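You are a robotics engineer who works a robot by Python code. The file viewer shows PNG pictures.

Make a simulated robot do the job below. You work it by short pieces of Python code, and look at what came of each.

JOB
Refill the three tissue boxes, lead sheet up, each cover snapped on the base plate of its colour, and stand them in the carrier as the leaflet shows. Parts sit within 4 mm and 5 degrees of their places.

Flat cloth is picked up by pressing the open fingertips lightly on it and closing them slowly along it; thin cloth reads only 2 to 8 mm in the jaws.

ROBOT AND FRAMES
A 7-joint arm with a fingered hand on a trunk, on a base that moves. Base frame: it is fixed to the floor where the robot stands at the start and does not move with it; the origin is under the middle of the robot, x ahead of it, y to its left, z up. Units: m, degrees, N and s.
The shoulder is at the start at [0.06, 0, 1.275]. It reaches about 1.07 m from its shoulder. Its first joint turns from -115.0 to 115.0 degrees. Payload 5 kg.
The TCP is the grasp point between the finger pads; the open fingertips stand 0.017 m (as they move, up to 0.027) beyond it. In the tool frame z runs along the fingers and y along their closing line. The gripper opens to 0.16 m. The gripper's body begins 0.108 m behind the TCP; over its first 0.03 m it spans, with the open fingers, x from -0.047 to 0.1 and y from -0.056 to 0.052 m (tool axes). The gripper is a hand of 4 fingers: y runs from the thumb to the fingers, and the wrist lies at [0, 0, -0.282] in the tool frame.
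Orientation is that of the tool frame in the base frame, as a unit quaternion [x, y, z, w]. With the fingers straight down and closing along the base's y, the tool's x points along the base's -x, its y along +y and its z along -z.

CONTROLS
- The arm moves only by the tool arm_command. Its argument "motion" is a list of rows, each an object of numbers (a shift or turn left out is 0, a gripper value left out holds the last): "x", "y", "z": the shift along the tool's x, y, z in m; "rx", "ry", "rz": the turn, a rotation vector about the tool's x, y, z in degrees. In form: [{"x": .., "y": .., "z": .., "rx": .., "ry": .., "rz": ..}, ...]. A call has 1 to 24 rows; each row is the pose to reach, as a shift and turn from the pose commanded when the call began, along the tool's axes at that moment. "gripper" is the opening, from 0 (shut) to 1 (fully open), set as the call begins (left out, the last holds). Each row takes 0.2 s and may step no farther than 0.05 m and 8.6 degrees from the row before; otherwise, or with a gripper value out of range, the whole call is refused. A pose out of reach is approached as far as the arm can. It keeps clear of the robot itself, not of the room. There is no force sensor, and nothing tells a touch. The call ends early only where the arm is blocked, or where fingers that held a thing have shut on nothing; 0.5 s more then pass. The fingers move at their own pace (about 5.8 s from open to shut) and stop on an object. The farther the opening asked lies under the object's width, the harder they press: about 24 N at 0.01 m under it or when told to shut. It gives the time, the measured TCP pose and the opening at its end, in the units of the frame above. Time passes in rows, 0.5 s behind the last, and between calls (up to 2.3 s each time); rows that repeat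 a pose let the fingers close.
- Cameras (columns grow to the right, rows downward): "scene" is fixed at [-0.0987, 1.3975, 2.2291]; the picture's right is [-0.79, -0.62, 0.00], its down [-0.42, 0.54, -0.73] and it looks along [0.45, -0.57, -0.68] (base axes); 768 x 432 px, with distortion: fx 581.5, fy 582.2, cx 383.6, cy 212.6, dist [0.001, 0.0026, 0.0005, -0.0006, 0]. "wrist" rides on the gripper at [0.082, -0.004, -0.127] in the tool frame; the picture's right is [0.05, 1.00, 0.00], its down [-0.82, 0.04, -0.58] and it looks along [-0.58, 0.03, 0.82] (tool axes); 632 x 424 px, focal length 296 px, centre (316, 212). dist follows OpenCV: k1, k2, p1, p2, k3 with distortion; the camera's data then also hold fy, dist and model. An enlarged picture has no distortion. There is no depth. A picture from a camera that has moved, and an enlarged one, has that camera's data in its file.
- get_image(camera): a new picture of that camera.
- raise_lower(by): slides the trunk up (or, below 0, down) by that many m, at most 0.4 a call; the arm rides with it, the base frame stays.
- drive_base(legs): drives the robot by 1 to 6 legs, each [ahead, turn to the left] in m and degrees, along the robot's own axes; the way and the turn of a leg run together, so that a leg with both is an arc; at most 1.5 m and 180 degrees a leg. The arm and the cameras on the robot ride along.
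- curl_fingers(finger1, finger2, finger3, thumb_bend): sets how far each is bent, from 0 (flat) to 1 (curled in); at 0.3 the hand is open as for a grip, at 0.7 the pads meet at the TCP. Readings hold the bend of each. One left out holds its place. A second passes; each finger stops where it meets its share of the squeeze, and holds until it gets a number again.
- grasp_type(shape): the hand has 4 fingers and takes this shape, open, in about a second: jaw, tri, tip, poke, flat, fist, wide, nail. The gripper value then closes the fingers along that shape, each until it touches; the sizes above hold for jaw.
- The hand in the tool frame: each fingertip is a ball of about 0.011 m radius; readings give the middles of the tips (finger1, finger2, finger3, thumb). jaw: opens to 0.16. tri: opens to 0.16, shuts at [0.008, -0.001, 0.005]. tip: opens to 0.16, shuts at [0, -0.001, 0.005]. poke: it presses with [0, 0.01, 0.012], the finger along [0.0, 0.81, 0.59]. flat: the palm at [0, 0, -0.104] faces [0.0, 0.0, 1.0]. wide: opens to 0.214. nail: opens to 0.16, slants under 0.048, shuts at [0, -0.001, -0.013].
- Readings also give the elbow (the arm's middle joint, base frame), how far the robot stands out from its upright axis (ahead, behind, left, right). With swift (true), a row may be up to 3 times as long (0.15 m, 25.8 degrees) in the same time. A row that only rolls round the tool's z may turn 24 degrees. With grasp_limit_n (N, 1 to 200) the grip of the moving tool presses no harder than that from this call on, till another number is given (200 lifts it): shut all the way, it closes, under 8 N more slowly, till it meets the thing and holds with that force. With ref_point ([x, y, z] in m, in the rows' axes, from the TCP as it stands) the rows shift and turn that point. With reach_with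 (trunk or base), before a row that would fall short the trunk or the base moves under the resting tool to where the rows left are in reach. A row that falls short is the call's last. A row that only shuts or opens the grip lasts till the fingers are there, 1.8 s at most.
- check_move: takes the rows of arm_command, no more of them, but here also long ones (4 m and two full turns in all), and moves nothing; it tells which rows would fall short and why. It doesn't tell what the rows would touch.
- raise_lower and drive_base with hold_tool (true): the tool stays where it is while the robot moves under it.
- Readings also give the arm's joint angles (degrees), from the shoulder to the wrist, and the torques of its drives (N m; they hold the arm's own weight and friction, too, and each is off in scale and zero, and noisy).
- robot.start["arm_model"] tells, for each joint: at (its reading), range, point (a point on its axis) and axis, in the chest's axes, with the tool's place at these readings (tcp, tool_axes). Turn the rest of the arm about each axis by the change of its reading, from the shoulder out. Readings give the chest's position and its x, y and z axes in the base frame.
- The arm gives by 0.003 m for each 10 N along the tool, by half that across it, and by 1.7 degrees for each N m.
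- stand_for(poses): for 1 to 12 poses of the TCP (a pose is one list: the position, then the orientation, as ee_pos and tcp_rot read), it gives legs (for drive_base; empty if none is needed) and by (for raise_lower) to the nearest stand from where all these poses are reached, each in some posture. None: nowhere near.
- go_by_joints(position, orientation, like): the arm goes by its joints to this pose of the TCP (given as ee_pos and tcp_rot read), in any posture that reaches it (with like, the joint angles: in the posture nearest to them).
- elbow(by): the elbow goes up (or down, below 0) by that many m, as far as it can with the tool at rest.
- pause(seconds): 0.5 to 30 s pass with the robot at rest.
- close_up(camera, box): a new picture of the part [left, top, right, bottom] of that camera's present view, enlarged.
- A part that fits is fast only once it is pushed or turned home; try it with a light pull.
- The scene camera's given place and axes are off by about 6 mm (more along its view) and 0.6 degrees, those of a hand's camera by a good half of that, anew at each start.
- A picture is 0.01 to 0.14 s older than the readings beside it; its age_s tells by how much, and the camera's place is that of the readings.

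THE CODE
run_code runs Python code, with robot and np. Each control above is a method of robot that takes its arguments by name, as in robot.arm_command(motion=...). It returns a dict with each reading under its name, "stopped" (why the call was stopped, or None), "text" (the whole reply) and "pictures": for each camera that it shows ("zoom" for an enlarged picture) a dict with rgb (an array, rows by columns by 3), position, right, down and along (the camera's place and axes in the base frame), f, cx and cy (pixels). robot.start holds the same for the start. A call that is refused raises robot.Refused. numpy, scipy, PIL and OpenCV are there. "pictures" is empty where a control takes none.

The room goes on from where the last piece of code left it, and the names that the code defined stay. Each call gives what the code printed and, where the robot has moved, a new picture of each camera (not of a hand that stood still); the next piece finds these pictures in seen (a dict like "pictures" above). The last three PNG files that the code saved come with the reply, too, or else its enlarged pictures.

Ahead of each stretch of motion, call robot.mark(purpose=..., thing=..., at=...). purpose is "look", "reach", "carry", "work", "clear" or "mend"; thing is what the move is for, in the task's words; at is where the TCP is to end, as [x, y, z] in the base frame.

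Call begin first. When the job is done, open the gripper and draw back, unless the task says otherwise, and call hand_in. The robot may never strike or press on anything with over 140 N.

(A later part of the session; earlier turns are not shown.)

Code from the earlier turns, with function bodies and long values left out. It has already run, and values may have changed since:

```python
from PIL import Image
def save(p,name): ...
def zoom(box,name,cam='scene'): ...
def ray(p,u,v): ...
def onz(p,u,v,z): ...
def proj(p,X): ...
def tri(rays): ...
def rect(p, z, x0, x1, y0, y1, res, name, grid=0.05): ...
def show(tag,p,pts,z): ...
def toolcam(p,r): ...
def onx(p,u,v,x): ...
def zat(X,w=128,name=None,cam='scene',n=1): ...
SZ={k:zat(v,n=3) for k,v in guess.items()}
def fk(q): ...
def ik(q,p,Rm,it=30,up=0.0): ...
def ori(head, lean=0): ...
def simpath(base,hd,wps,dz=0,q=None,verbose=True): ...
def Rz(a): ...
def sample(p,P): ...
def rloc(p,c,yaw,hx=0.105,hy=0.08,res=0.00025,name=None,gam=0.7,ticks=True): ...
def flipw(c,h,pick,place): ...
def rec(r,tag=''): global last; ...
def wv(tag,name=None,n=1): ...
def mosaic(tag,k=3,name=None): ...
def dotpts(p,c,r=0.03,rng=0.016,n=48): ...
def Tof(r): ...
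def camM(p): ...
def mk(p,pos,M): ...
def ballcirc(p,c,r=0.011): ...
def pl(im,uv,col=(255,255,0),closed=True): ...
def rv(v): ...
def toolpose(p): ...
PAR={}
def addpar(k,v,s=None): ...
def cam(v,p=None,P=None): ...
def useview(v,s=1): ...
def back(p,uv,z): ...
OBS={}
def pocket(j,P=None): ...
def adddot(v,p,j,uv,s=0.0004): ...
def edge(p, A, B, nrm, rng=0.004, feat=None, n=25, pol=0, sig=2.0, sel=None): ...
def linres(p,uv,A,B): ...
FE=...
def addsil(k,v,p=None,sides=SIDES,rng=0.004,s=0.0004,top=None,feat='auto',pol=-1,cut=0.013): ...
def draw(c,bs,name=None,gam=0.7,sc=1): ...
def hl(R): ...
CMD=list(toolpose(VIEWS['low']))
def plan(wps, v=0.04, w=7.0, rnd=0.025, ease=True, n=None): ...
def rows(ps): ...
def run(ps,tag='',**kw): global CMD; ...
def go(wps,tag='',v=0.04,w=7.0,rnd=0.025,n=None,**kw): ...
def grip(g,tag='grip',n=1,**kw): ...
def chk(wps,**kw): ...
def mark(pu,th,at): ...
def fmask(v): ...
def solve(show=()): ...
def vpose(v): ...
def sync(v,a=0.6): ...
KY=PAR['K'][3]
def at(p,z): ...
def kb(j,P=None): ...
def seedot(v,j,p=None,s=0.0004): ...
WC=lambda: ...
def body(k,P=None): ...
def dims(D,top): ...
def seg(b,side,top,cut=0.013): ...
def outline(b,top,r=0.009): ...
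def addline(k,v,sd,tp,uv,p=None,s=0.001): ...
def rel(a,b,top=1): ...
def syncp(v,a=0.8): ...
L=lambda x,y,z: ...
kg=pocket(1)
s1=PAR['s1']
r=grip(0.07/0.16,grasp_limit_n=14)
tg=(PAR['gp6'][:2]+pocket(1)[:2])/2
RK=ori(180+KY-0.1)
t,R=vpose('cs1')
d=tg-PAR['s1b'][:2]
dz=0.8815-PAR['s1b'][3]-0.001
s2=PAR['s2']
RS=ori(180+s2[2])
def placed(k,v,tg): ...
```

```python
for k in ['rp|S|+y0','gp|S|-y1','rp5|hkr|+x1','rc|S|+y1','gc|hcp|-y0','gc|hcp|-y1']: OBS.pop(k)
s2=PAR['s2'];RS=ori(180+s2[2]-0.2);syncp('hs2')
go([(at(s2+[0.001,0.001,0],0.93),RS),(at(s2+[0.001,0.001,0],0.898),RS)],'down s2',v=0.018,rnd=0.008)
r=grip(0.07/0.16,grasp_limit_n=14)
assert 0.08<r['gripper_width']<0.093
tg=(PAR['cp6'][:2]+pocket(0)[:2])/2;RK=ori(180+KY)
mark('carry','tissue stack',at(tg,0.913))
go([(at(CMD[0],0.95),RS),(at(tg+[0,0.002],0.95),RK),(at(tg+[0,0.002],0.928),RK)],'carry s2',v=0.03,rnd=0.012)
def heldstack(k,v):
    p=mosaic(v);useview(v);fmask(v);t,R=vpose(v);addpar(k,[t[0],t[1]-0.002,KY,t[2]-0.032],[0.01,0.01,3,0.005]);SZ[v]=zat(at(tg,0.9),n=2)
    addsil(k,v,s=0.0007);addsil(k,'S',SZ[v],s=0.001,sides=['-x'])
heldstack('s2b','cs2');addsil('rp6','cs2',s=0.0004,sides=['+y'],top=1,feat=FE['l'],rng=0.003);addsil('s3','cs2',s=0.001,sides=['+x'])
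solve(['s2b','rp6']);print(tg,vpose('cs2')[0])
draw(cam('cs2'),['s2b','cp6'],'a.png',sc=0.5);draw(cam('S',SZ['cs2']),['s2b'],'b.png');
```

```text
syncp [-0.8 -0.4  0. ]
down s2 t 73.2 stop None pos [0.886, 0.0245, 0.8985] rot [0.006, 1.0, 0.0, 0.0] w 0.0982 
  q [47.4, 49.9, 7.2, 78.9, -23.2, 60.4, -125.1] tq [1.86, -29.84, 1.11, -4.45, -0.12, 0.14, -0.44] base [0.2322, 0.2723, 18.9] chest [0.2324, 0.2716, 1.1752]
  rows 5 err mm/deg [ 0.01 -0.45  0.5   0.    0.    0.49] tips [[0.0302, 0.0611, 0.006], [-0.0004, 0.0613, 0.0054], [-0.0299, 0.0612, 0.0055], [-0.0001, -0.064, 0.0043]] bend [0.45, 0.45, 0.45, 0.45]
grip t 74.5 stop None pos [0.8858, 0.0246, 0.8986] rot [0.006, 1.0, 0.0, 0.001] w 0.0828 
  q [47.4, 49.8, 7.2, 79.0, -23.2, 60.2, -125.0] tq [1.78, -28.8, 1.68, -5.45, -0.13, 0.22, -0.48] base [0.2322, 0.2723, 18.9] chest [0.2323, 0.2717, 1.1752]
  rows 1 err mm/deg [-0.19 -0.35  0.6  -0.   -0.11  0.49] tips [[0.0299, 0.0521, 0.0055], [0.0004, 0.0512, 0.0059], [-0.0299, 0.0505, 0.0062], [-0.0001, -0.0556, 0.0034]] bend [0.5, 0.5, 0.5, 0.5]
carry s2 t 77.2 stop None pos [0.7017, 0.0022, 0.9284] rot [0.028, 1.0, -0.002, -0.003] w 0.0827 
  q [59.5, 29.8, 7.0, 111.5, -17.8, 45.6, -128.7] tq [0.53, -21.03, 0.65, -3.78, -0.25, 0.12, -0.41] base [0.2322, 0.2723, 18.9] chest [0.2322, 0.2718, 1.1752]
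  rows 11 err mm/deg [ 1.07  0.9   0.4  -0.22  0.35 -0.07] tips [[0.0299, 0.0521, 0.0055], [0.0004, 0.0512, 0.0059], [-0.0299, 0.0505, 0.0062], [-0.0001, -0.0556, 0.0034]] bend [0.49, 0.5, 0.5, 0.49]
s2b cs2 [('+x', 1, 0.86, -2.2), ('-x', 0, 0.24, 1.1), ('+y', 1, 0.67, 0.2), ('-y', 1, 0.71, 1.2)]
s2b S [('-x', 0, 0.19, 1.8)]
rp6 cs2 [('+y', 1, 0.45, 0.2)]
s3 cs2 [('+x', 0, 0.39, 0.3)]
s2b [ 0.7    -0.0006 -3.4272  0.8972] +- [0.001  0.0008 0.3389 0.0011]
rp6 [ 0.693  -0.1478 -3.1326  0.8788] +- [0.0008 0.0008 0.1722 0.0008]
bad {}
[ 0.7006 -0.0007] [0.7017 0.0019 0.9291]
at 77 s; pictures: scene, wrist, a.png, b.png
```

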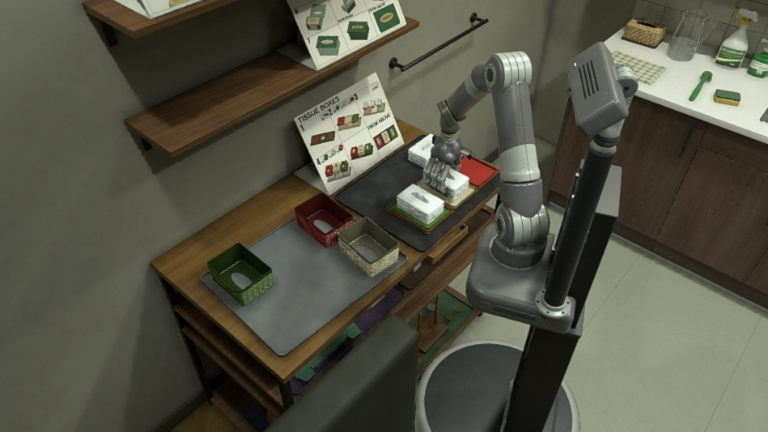

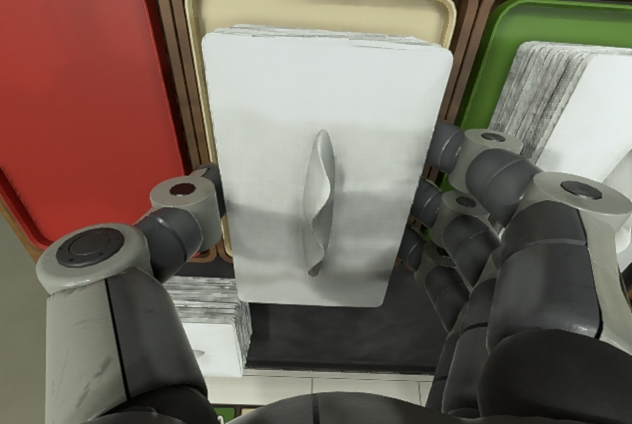

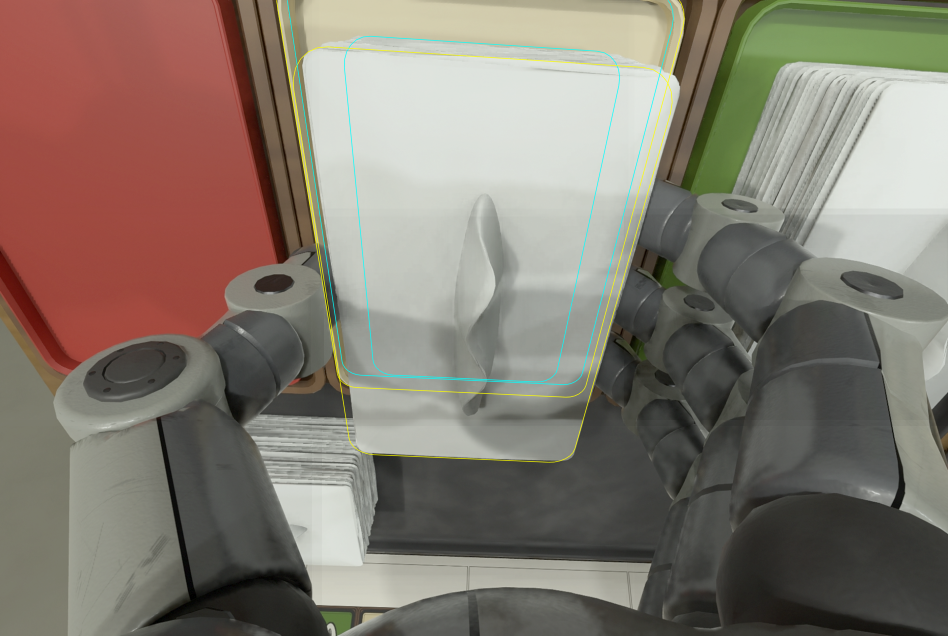

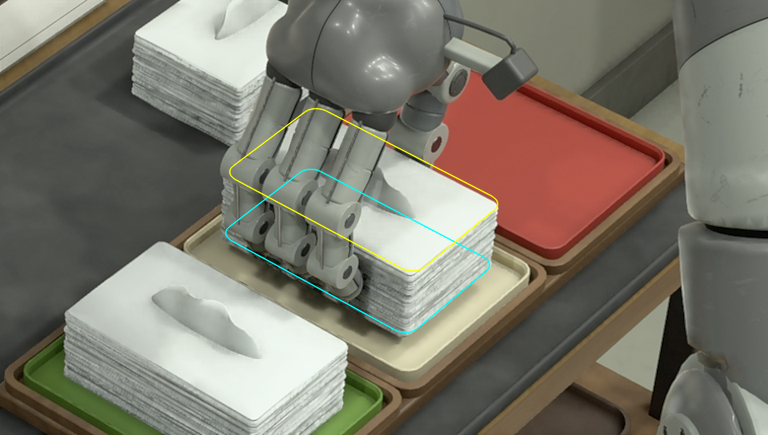

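```python
d=np.array([0.0003,-0.0006]);dz=-0.0158
go([(CMD[0]+[d[0],d[1],dz],RK)],'set s2',v=0.008)
mark('clear','tissue stack',at(CMD[0],0.98))
grip(0.102/0.16,'open')
p=mosaic('ps2');useview('ps2');fmask('ps2')
s3=PAR['s3'];RS=ori(s3[2])
mark('reach','tissue stack',at(s3,0.898))
go([(at(CMD[0],0.995),RK),(at(s3+[0,0.005,0],0.98),RS),(at(s3+[0,0.003,0],0.955),RS)],'hover s3',v=0.04,w=8,rnd=0.015)
p=mosaic('hs3');useview('hs3');fmask('hs3');addsil('s3','hs3',s=0.0007)
placed('s2c','ps2',tg)
addsil('rp6','hs3',s=0.0004,sides=['+x'],top=1,feat=FE['l'],rng=0.003);addsil('rp6','hs3',s=0.0004,sides=['-y','+y'],top=1,rng=0.003)
solve(['s3','s2c','W','rp6']);print(tg)
draw(cam('hs3'),['s3','rp6',kb(-1)],'a.png',sc=0.7);draw(cam('S',SZ['s2c']),['s2c'],'b.png');
```

```text
set s2 t 78.2 stop None pos [0.7011, 0.0014, 0.9153] rot [0.028, 1.0, -0.001, -0.002] w 0.0827 
  q [59.5, 31.3, 6.9, 111.5, -17.5, 43.7, -128.1] tq [1.4, -18.86, 0.23, -1.9, -0.35, 0.44, -0.44] base [0.2322, 0.2723, 18.9] chest [0.2319, 0.2719, 1.1753]
  rows 4 err mm/deg [ 0.17  0.7   3.1  -0.11  0.23 -0.07] tips [[0.0299, 0.0521, 0.0055], [0.0004, 0.0512, 0.0059], [-0.0299, 0.0505, 0.0062], [-0.0001, -0.0556, 0.0034]] bend [0.49, 0.5, 0.5, 0.49]
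open t 79.6 stop None pos [0.7009, 0.0006, 0.9136] rot [0.028, 1.0, -0.002, -0.003] w 0.0978 
  q [59.4, 31.5, 6.7, 111.6, -17.6, 43.4, -127.8] tq [1.05, -22.09, 0.72, -2.91, -0.13, 0.3, -0.46] base [0.2322, 0.2723, 18.9] chest [0.2322, 0.2717, 1.1752]
  rows 1 err mm/deg [-0.03 -0.1   1.4  -0.22  0.35 -0.07] tips [[0.0292, 0.0607, 0.0059], [0.0003, 0.0614, 0.006], [-0.0299, 0.0607, 0.0062], [-0.0007, -0.0638, 0.0031]] bend [0.45, 0.45, 0.45, 0.46]
hover s3 t 83.3 stop None pos [0.8726, -0.1363, 0.9561] rot [0.728, 0.685, 0.0, 0.0] w 0.0979 
  q [49.2, 57.2, -12.2, 56.2, -11.7, 80.0, -60.6] tq [1.11, -32.8, -1.75, -5.5, 0.01, 0.16, -0.43] base [0.2322, 0.2723, 18.9] chest [0.2322, 0.2716, 1.1752]
  rows 16 err mm/deg [ 0.33 -0.01  1.1   0.    0.    0.03] tips [[0.0292, 0.0607, 0.0059], [0.0003, 0.0614, 0.006], [-0.0299, 0.0607, 0.0062], [-0.0007, -0.0638, 0.0031]] bend [0.45, 0.45, 0.45, 0.46]
s3 hs3 [('+x', 0, 0.92, -0.1), ('-x', 1, 0.95, 1.0), ('+y', 1, 0.9, -0.7), ('-y', 1, 0.96, 0.5)]
s2c ps2 [('+x', 1, 0.86, 1.7), ('-x', 0, 0.22, -3.8), ('+y', 1, 0.56, 1.7), ('-y', 1, 0.58, -0.4)]
s2c S [('+x', 1, 0.7, 0.2), ('-x', 0, 0.15, -1.3), ('+y', 0, 0.1, -2.0), ('-y', 1, 0.6, -0.6)]
rp6 hs3 [('+x', 1, 0.6, -1.6)]
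rp6 hs3 [('-y', 1, 0.19, 1.3), ('+y', 1, 0.41, 1.3)]
s3 [ 0.8727 -0.1393 86.5389] +- [0.0005 0.0005 0.2563]
s2c [ 0.7025 -0.0005 -3.2954  0.8821] +- [0.0007 0.0007 0.3034 0.0007]
W [-0.0018 -0.0009 -0.0011  0.005   0.0007  0.0006] +- [0.0004 0.0004 0.0006 0.0008 0.0008 0.0008]
rp6 [ 0.6927 -0.1468 -2.9519  0.8794] +- [0.0005 0.0004 0.1471 0.0007]
bad {'s2c|S|+y0': 1.6}
[ 0.7006 -0.0007]
at 83 s; pictures: scene, wrist, a.png, b.png
```

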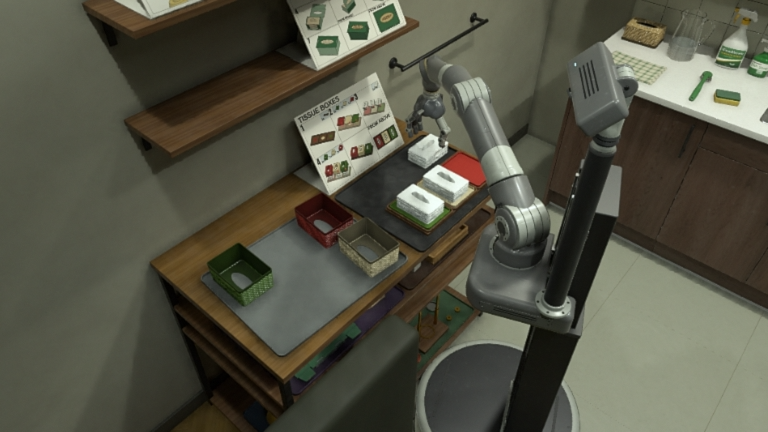

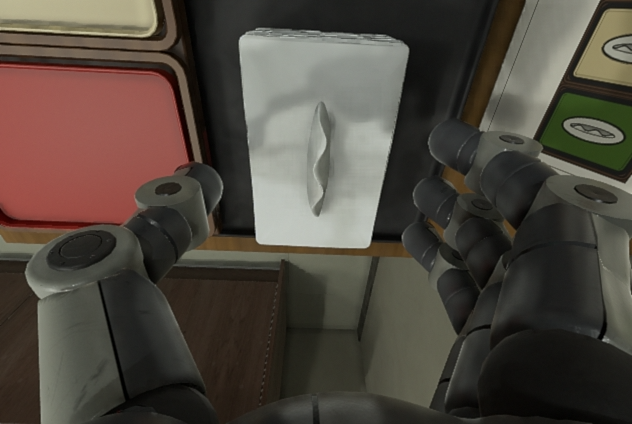

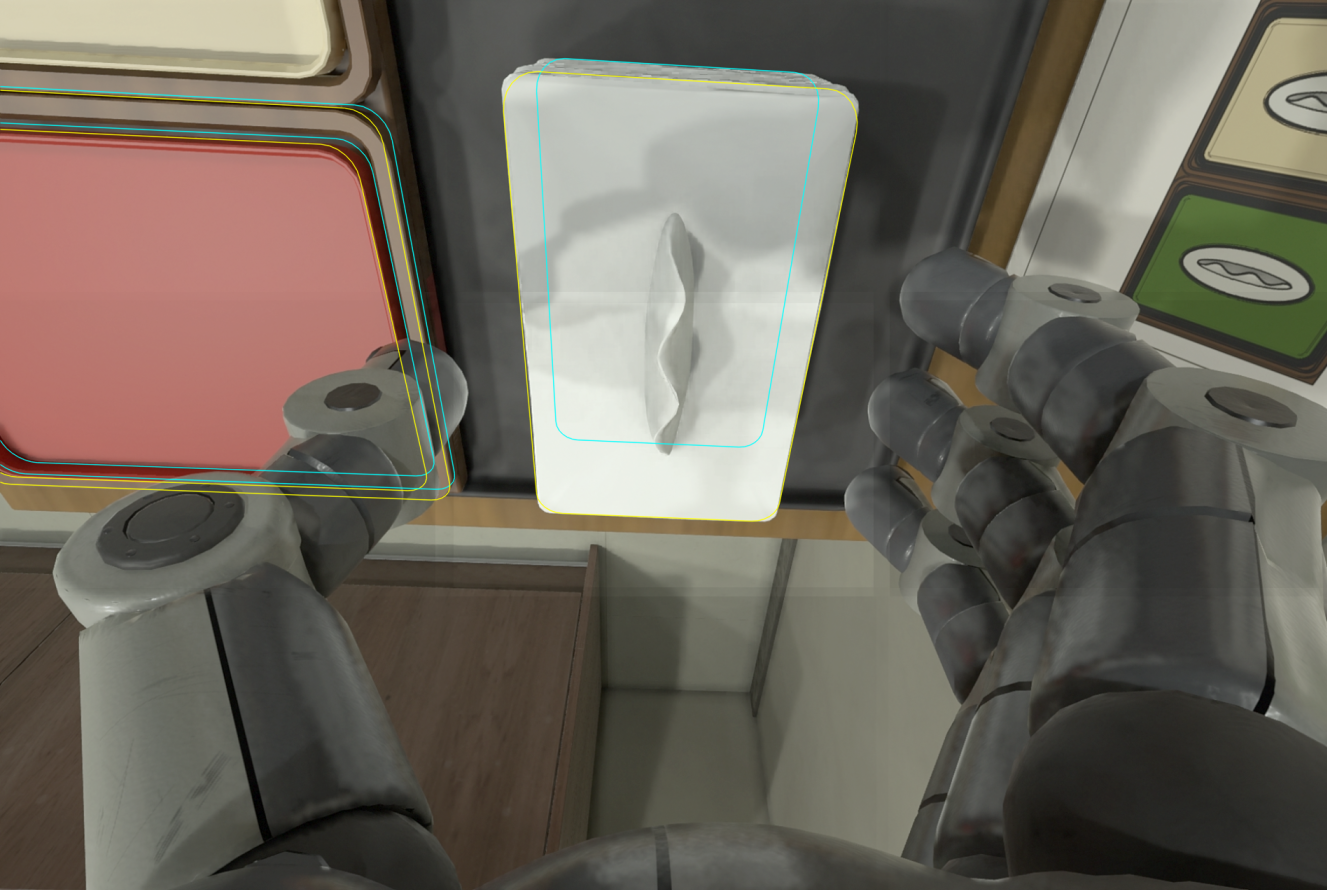

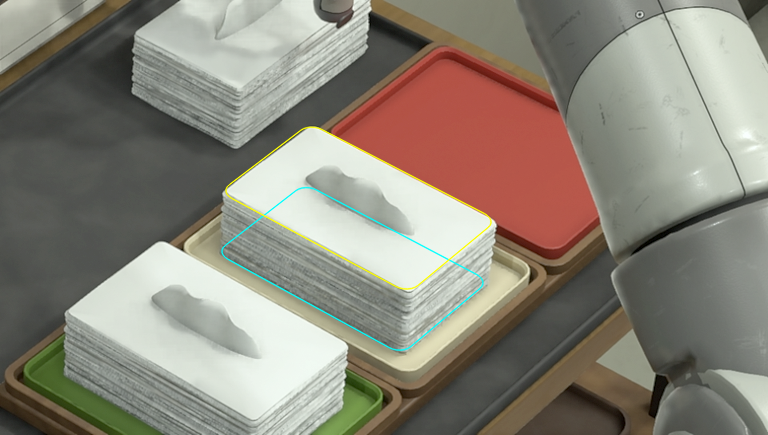

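```python
OBS.pop('s2c|ps2|-x0');OBS.pop('s2c|S|+y0')
s3=PAR['s3'];RS=ori(s3[2]);syncp('hs3')
go([(at(s3+[0.001,0,0],0.93),RS),(at(s3+[0.001,0,0],0.898),RS)],'down s3',v=0.018,rnd=0.008)
r=grip(0.07/0.16,grasp_limit_n=14)
assert 0.08<r['gripper_width']<0.093
tg=(PAR['rp6'][:2]+pocket(-1)[:2])/2;RK=ori(KY)
mark('carry','tissue stack',at(tg,0.913))
go([(at(CMD[0],0.95),RS),(at(tg-[0,0.002],0.95),RK),(at(tg-[0,0.002],0.928),RK)],'carry s3',v=0.025,w=8,rnd=0.01)
p=mosaic('cs3');useview('cs3');fmask('cs3');t,R=vpose('cs3');addpar('s3b',[t[0],t[1]+0.002,KY,t[2]-0.032],[0.01,0.01,3,0.005])
addsil('s3b','cs3',s=0.0007);addsil('cp6','cs3',s=0.0004,sides=['-y'],top=1,feat=FE['l'],rng=0.003);addsil('s2c','cs3',s=0.001,sides=['-y'])
solve(['s3b','s2c','cp6','W']);print(tg,vpose('cs3')[0])
draw(cam('cs3'),['s3b','rp6','cp6','s2c'],'a.png',sc=0.7);draw(cam('S',zat(at(tg,0.9))),['s3b','s2c'],'b.png');
```

```text
syncp [ 1.  -0.1  0.9]
down s3 t 84.7 stop None pos [0.8738, -0.1388, 0.8982] rot [0.727, 0.686, 0.0, 0.0] w 0.0979 
  q [49.7, 61.4, -11.3, 56.9, -9.4, 73.7, -58.8] tq [1.2, -33.47, -2.19, -5.86, -0.1, 0.06, -0.51] base [0.2322, 0.2723, 18.9] chest [0.2322, 0.2717, 1.1752]
  rows 5 err mm/deg [0.1  0.51 0.2  0.   0.   0.14] tips [[0.0292, 0.0607, 0.0059], [0.0003, 0.0614, 0.006], [-0.0299, 0.0607, 0.0062], [-0.0007, -0.0638, 0.0031]] bend [0.45, 0.45, 0.45, 0.46]
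grip t 85.8 stop None pos [0.8737, -0.1393, 0.8984] rot [0.727, 0.686, 0.0, 0.0] w 0.0833 
  q [49.8, 61.5, -11.3, 56.8, -9.4, 73.9, -58.8] tq [1.88, -31.92, -2.24, -5.07, -0.4, 0.22, -0.4] base [0.2322, 0.2723, 18.9] chest [0.2323, 0.2717, 1.1752]
  rows 1 err mm/deg [-0.    0.01  0.4   0.    0.    0.14] tips [[0.0303, 0.0523, 0.0063], [-0.0004, 0.052, 0.0073], [-0.0299, 0.052, 0.0052], [-0.0003, -0.0543, 0.0037]] bend [0.49, 0.49, 0.49, 0.49]
carry s3 t 89.5 stop None pos [0.691, -0.1481, 0.9279] rot [1.0, -0.026, 0.002, 0.0] w 0.0834 
  q [43.0, 44.3, -32.7, 92.9, 12.9, 60.0, 8.8] tq [1.64, -24.94, -5.91, -4.82, -0.29, 0.18, -0.48] base [0.2322, 0.2723, 18.9] chest [0.2323, 0.2717, 1.1752]
  rows 16 err mm/deg [-1.53  0.03 -0.1  -0.01 -0.23  0.16] tips [[0.0303, 0.0508, 0.0072], [-0.0001, 0.0514, 0.0071], [-0.0305, 0.051, 0.0056], [-0.0003, -0.0543, 0.0037]] bend [0.5, 0.5, 0.5, 0.49]
s3b cs3 [('+x', 0, 0.71, -0.4), ('-x', 1, 0.57, 0.4), ('+y', 1, 0.92, -1.3), ('-y', 1, 1.03, 0.4)]
cp6 cs3 [('-y', 1, 0.52, 0.9)]
s2c cs3 [('-y', 0, 0.08, -1.2)]
s3b [ 0.6908 -0.1466 -2.8453  0.8954] +- [0.0009 0.0006 0.346  0.0011]
s2c [ 0.7011  0.0005 -3.4691  0.8825] +- [0.0008 0.0005 0.3269 0.0007]
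cp6 [ 0.7009 -0.002  -3.3312  0.8787] +- [0.0005 0.0003 0.1269 0.0007]
W [-0.0019 -0.0009 -0.0009  0.0052  0.0008  0.0007] +- [0.0004 0.0004 0.0006 0.0008 0.0008 0.0008]
bad {}
[ 0.6925 -0.1461] [ 0.6915 -0.1479  0.9281]
at 89 s; pictures: scene, wrist, a.png, b.png
```

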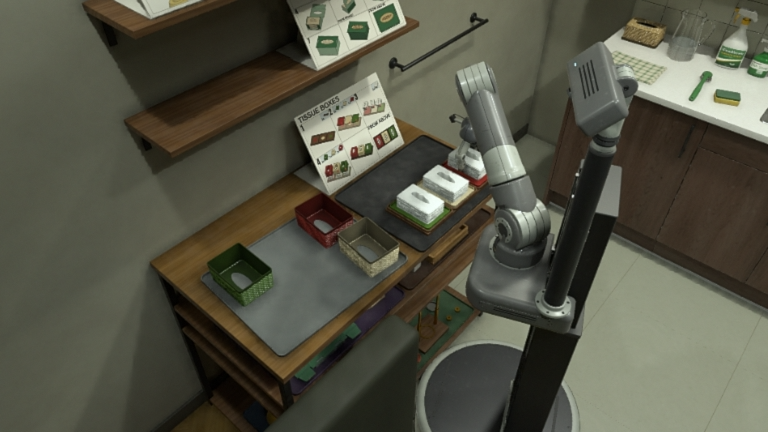

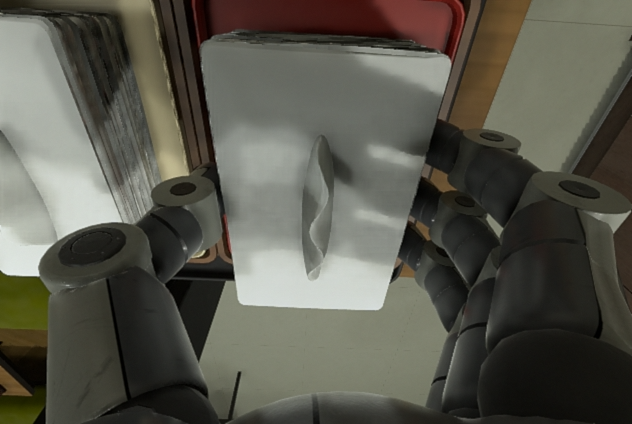

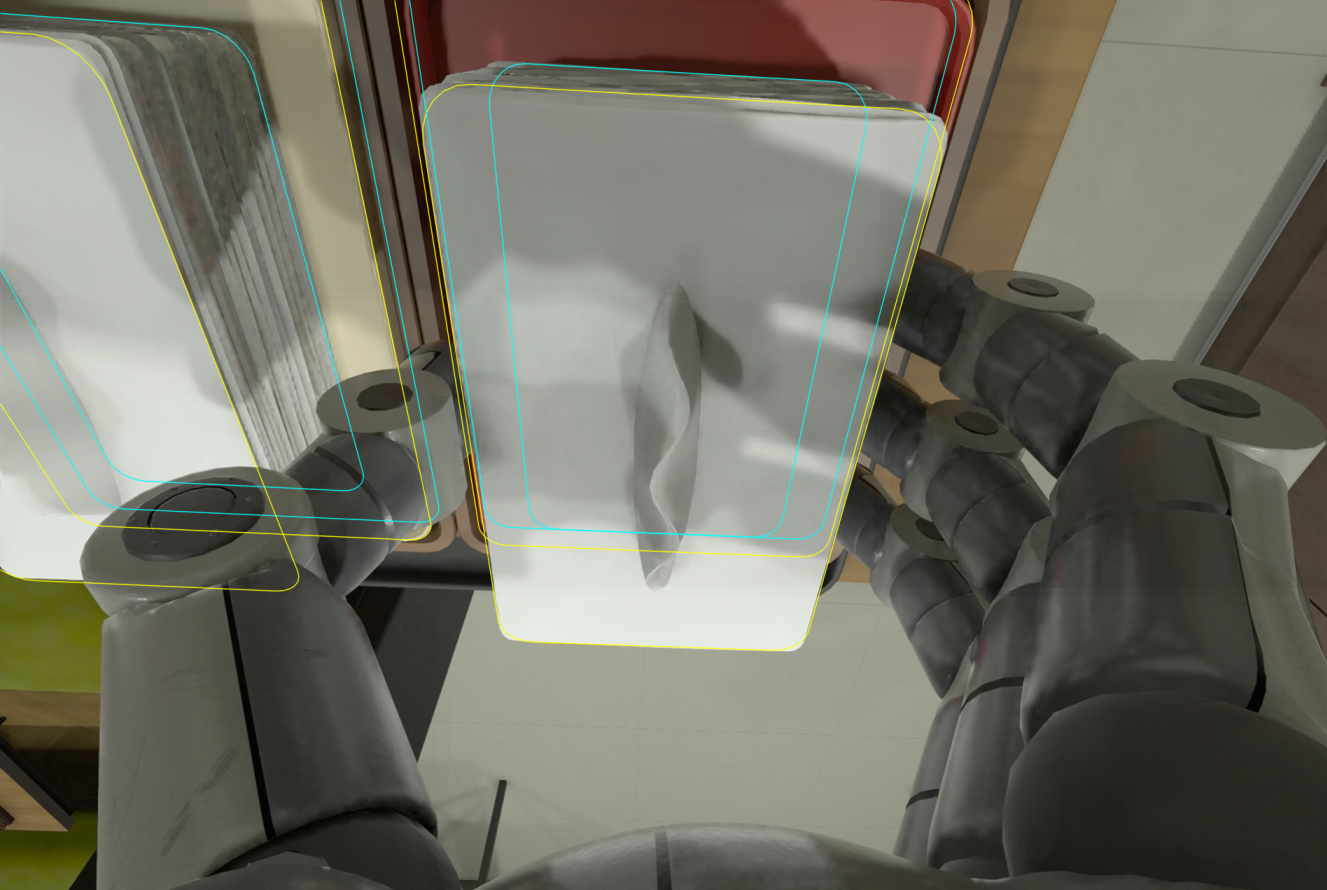

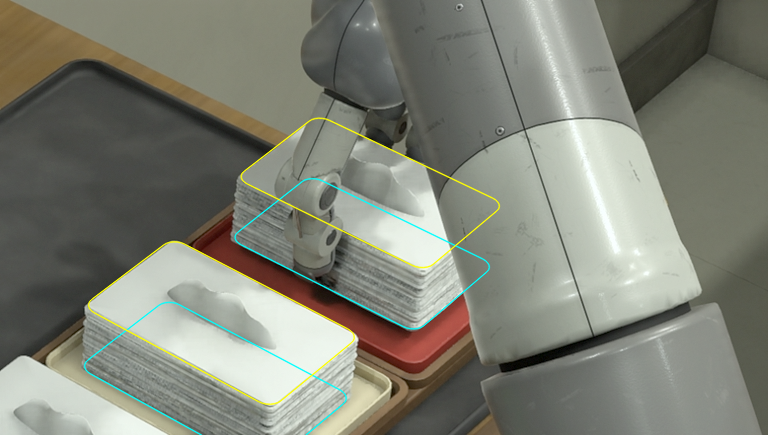

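```python
d=tg-PAR['s3b'][:2];RK=ori(KY-0.25)
go([(CMD[0]+[d[0]-0.0003,d[1]-0.0003,-0.0145],RK)],'set s3',v=0.008)
mark('clear','tissue stack',at(CMD[0],0.98))
grip(0.102/0.16,'open')
p=mosaic('ps3');useview('ps3');fmask('ps3')
c,Rb,_=body('cc');RC=ori(90+PAR['cc'][2],-18)
mark('reach','cream cover',at(c+Rb@[0,-0.015,0],0.915))
go([(at(CMD[0],1.015),RK),(at(c+Rb@[0,-0.03,0],1.0),RC)],'hover cc',v=0.045,w=8,rnd=0.02)
rec(robot.grasp_type(shape='wide'),'wide');print(last['fingertips'])
p=mosaic('hcc');useview('hcc');fmask('hcc');placed('s3c','ps3',tg)
solve(['s3c','rp6'])
draw(cam('hcc'),['cc','rc'],'a.png',sc=0.8);draw(cam('S',SZ['s3c']),['s3c','s2c'],'b.png');
```

```text
set s3 t 90.4 stop None pos [0.6925, -0.147, 0.914] rot [1.0, -0.03, 0.0, -0.001] w 0.0834 
  q [43.3, 45.7, -32.2, 92.8, 14.1, 58.7, 9.3] tq [2.46, -24.62, -4.45, -3.63, -0.16, 0.21, -0.38] base [0.2322, 0.2724, 18.9] chest [0.2322, 0.2717, 1.1752]
  rows 4 err mm/deg [-1.49  0.97  0.5   0.11 -0.   -0.05] tips [[0.0303, 0.0508, 0.0072], [-0.0001, 0.0514, 0.0071], [-0.0305, 0.051, 0.0056], [-0.0003, -0.0543, 0.0037]] bend [0.5, 0.5, 0.5, 0.49]
open t 91.8 stop None pos [0.692, -0.1472, 0.913] rot [1.0, -0.029, 0.0, 0.0] w 0.1014 
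  q [43.3, 45.8, -32.2, 92.8, 14.2, 58.5, 9.3] tq [1.15, -25.77, -5.05, -3.58, -0.24, 0.13, -0.41] base [0.2322, 0.2723, 18.9] chest [0.2322, 0.2717, 1.1752]
  rows 1 err mm/deg [-1.99  0.77 -0.5   0.    0.    0.06] tips [[0.0302, 0.0614, 0.0069], [0.0004, 0.0614, 0.0078], [-0.029, 0.0604, 0.0081], [-0.0002, -0.0625, 0.0048]] bend [0.45, 0.45, 0.45, 0.45]
hover cc t 95.6 stop None pos [0.713, 0.3817, 0.9994] rot [0.759, 0.633, 0.119, -0.099] w 0.1017 
  q [13.6, 12.8, -4.5, 127.0, 17.0, 47.0, -23.6] tq [2.25, -15.38, 0.31, -3.61, 0.3, 0.3, -0.49] base [0.2322, 0.2723, 18.9] chest [0.2322, 0.2718, 1.1752]
  rows 16 err mm/deg [-2.46  0.48 -0.6  -0.2   0.01  0.29] tips [[0.0302, 0.0614, 0.0069], [0.0004, 0.0614, 0.0078], [-0.029, 0.0604, 0.0081], [0.0001, -0.0643, 0.0055]] bend [0.45, 0.45, 0.45, 0.45]
wide t 96.5 stop None pos [0.713, 0.3814, 0.9995] rot [0.759, 0.632, 0.12, -0.099] w 0.1783 
  q [13.7, 12.8, -4.6, 127.1, 17.0, 47.0, -23.6] tq [1.64, -14.89, -0.41, -3.44, 0.18, 0.16, -0.53] base [0.2322, 0.2724, 18.9] chest [0.2321, 0.2719, 1.1752]
[[0.0296, 0.1165, -0.0103], [0.0001, 0.1162, -0.0105], [-0.0298, 0.1173, -0.0109], [-0.0001, -0.117, -0.0132]]
s3c ps3 [('+x', 0, 0.51, -1.5), ('-x', 1, 0.54, 1.8), ('+y', 1, 1.05, -0.7), ('-y', 1, 1.27, 0.2)]
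s3c S [('+x', 1, 0.66, -1.1), ('-x', 0, 0.42, 0.8), ('+y', 0, 0.24, 0.4), ('-y', 1, 0.49, 0.2)]
s3c [ 0.6913 -0.1463 -3.3044  0.8819] +- [0.0005 0.0006 0.3057 0.0007]
rp6 [ 0.6924 -0.147  -2.9523  0.8792] +- [0.0004 0.0004 0.1468 0.0006]
bad {}
at 97 s; pictures: scene, wrist, a.png, b.png
```

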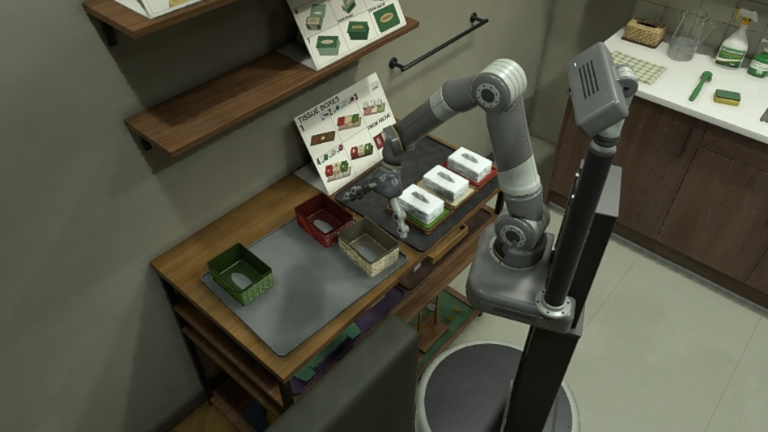

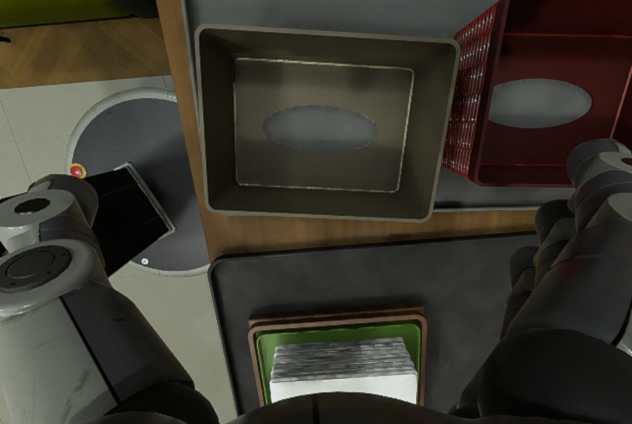

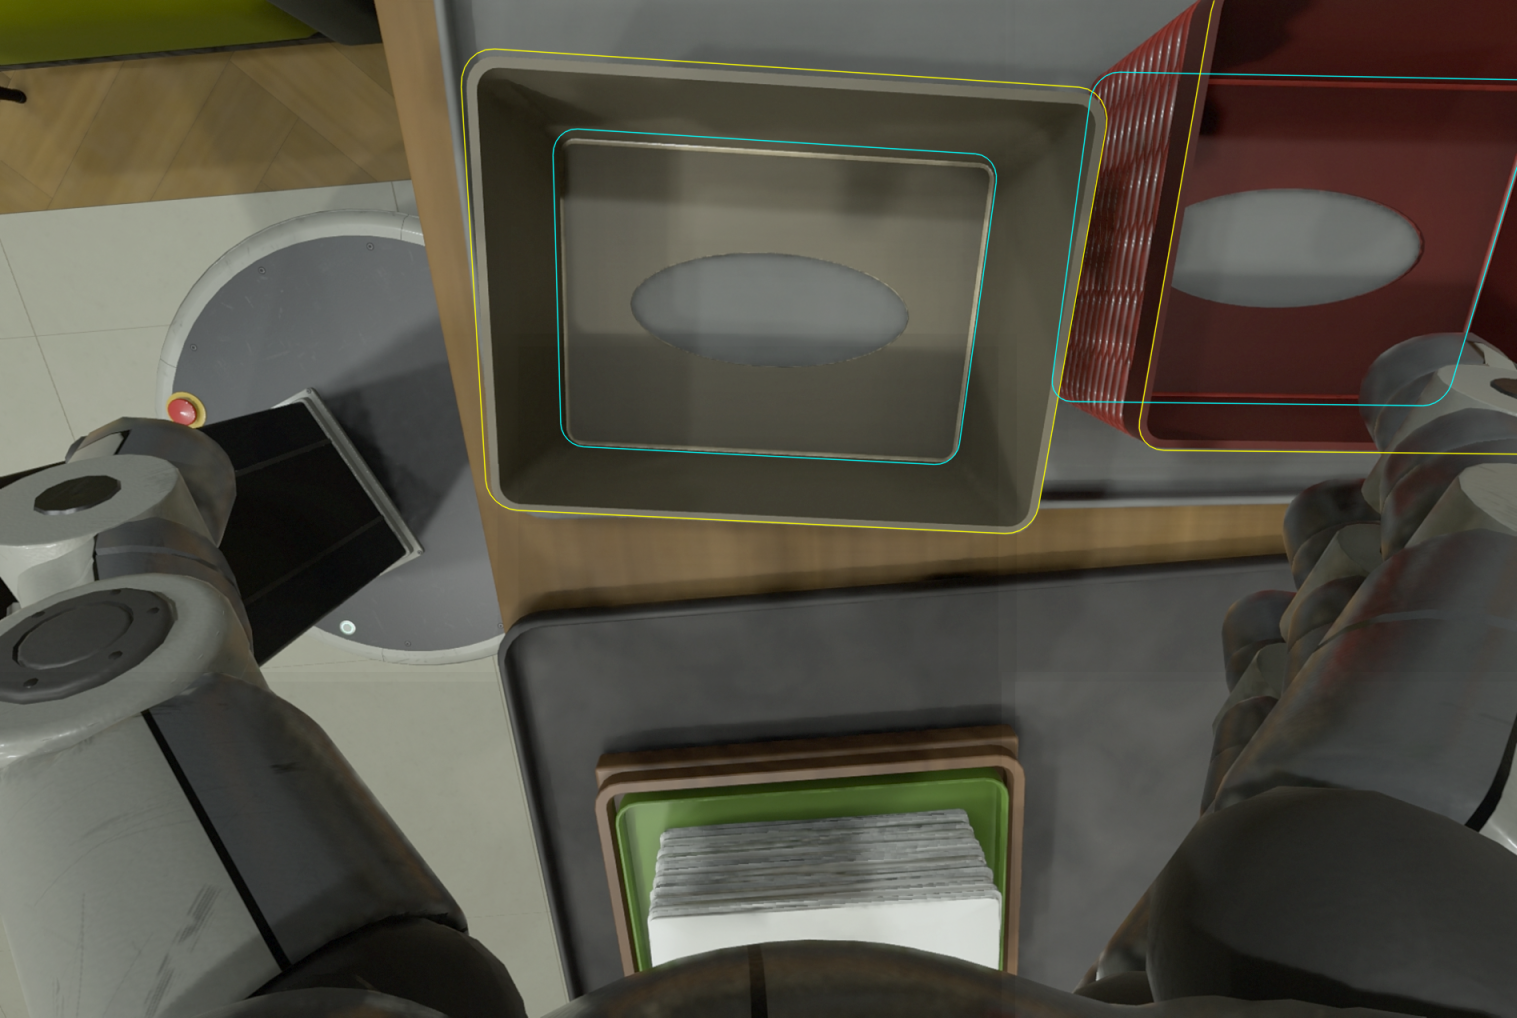

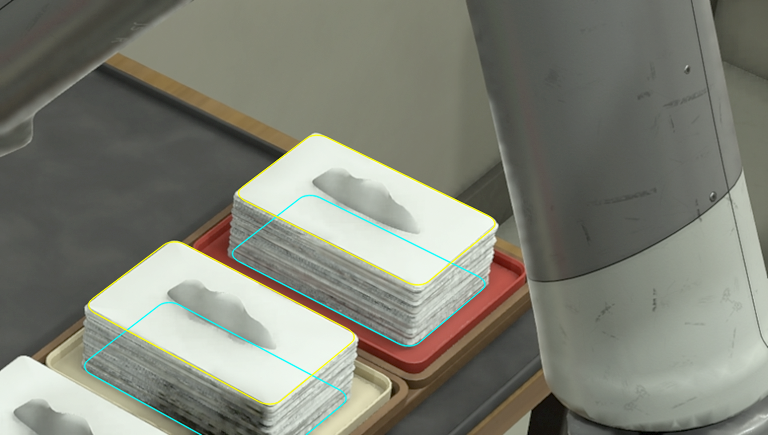

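```python
addpar('cc2',PAR['cc'],[0.002,0.002,1]);addsil('cc2','hcc',s=0.0003,top=1,feat=None,rng=0.002);addsil('cc2','hcc',s=0.0003,sides=['+y','-x'],top=1,rng=0.003,feat=lambda I:I[...,0]-I[...,2])
addsil('rc','hcc',s=0.0004,sides=['-x'],top=1,feat=FE['l'],rng=0.002);addsil('rc','hcc',s=0.0004,sides=['-y'],top=1,rng=0.002)
addsil('gp6','hcc',s=0.0004,sides=['+y'],top=1,feat=FE['l'],rng=0.002);addsil('gp6','hcc',s=0.0004,sides=['+x','-x'],top=1,rng=0.003)
SZ['gc2']=zat(at(PAR['gc'],0.9),n=3);addpar('gc2',PAR['gc']+[0,0.010,0],[0.01,0.01,3])
for i in range(2):
    addsil('gc2','S',SZ['gc2'],s=0.0007,rng=0.005-0.002*i)
    solve(['cc2','rc','gc2','gp6','DC','dcc','tap'])
print('rc in cc',rel('cc2','rc')[[13,14]],body('cc2')[2])
draw(cam('hcc'),['cc2','rc','gp6','s1c'],'a.png',sc=0.7);draw(cam('S',SZ['gc2']),['gc2'],'b.png')
pz=zoom([180,170,430,370],'c.png');rect(cam('S',pz),0.87,0.56,1.1,0.15,0.92,0.0007,'c.png');
```

```text
cc2 hcc [('+x', 1, 1.02, -0.1), ('-x', 1, 0.62, -1.4), ('+y', 1, 0.41, -1.4), ('-y', 1, 0.44, 0.4)]
cc2 hcc [('+y', 1, 0.12, -1.4), ('-x', 1, 0.06, -1.4)]
rc hcc [('-x', 1, 0.31, 0.2)]
rc hcc [('-y', 1, 0.28, -0.7)]
gp6 hcc [('+y', 1, 0.35, -0.1)]
gp6 hcc [('+x', 1, 0.18, 0.2), ('-x', 1, 0.24, 0.6)]
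gc2 S [('+x', 1, 0.05, 0.9), ('-x', 0, 0.17, -0.6), ('+y', 0, 0.14, -0.5), ('-y', 1, 0.14, -0.1)]
cc2 [  0.7215   0.4095 -10.4678] +- [0.0004 0.0004 0.1207]
rc [ 0.9149  0.4063 -8.4144] +- [0.0007 0.0005 0.1754]
gc2 [ 0.9526  0.7385 -4.9079] +- [0.0007 0.0006 0.2861]
gp6 [ 0.7091  0.145  -3.3201  0.8791] +- [0.0004 0.0005 0.1573 0.0006]
DC [0.1671 0.122  0.0737] +- [0.0009 0.0009 0.0012]
dcc [0.0002 0.     0.0002] +- [0.001  0.0009 0.0013]
tap [0.0034] +- [0.0004]
bad {}
gc2 S [('+x', 1, 0.05, 0.0), ('-x', 0, 0.17, 0.1), ('+y', 0, 0.14, -0.1), ('-y', 1, 0.14, -0.3)]
cc2 [  0.7215   0.4095 -10.4678] +- [0.0004 0.0004 0.1207]
rc [ 0.9149  0.4064 -8.4142] +- [0.0007 0.0005 0.1754]
gc2 [ 0.9526  0.7385 -4.906 ] +- [0.0007 0.0006 0.2823]
gp6 [ 0.7091  0.145  -3.3199  0.8791] +- [0.0004 0.0005 0.1573 0.0006]
DC [0.1671 0.122  0.0737] +- [0.0009 0.0009 0.0012]
dcc [0.0002 0.     0.0002] +- [0.001  0.0009 0.0013]
tap [0.0034] +- [0.0004]
bad {}
rc in cc [[ 0.1053  0.081   0.0735]
 [ 0.109  -0.023   0.0735]] [0.1672 0.122  0.0739 0.0034]
at 97 s; pictures: a.png, b.png, c.png
```

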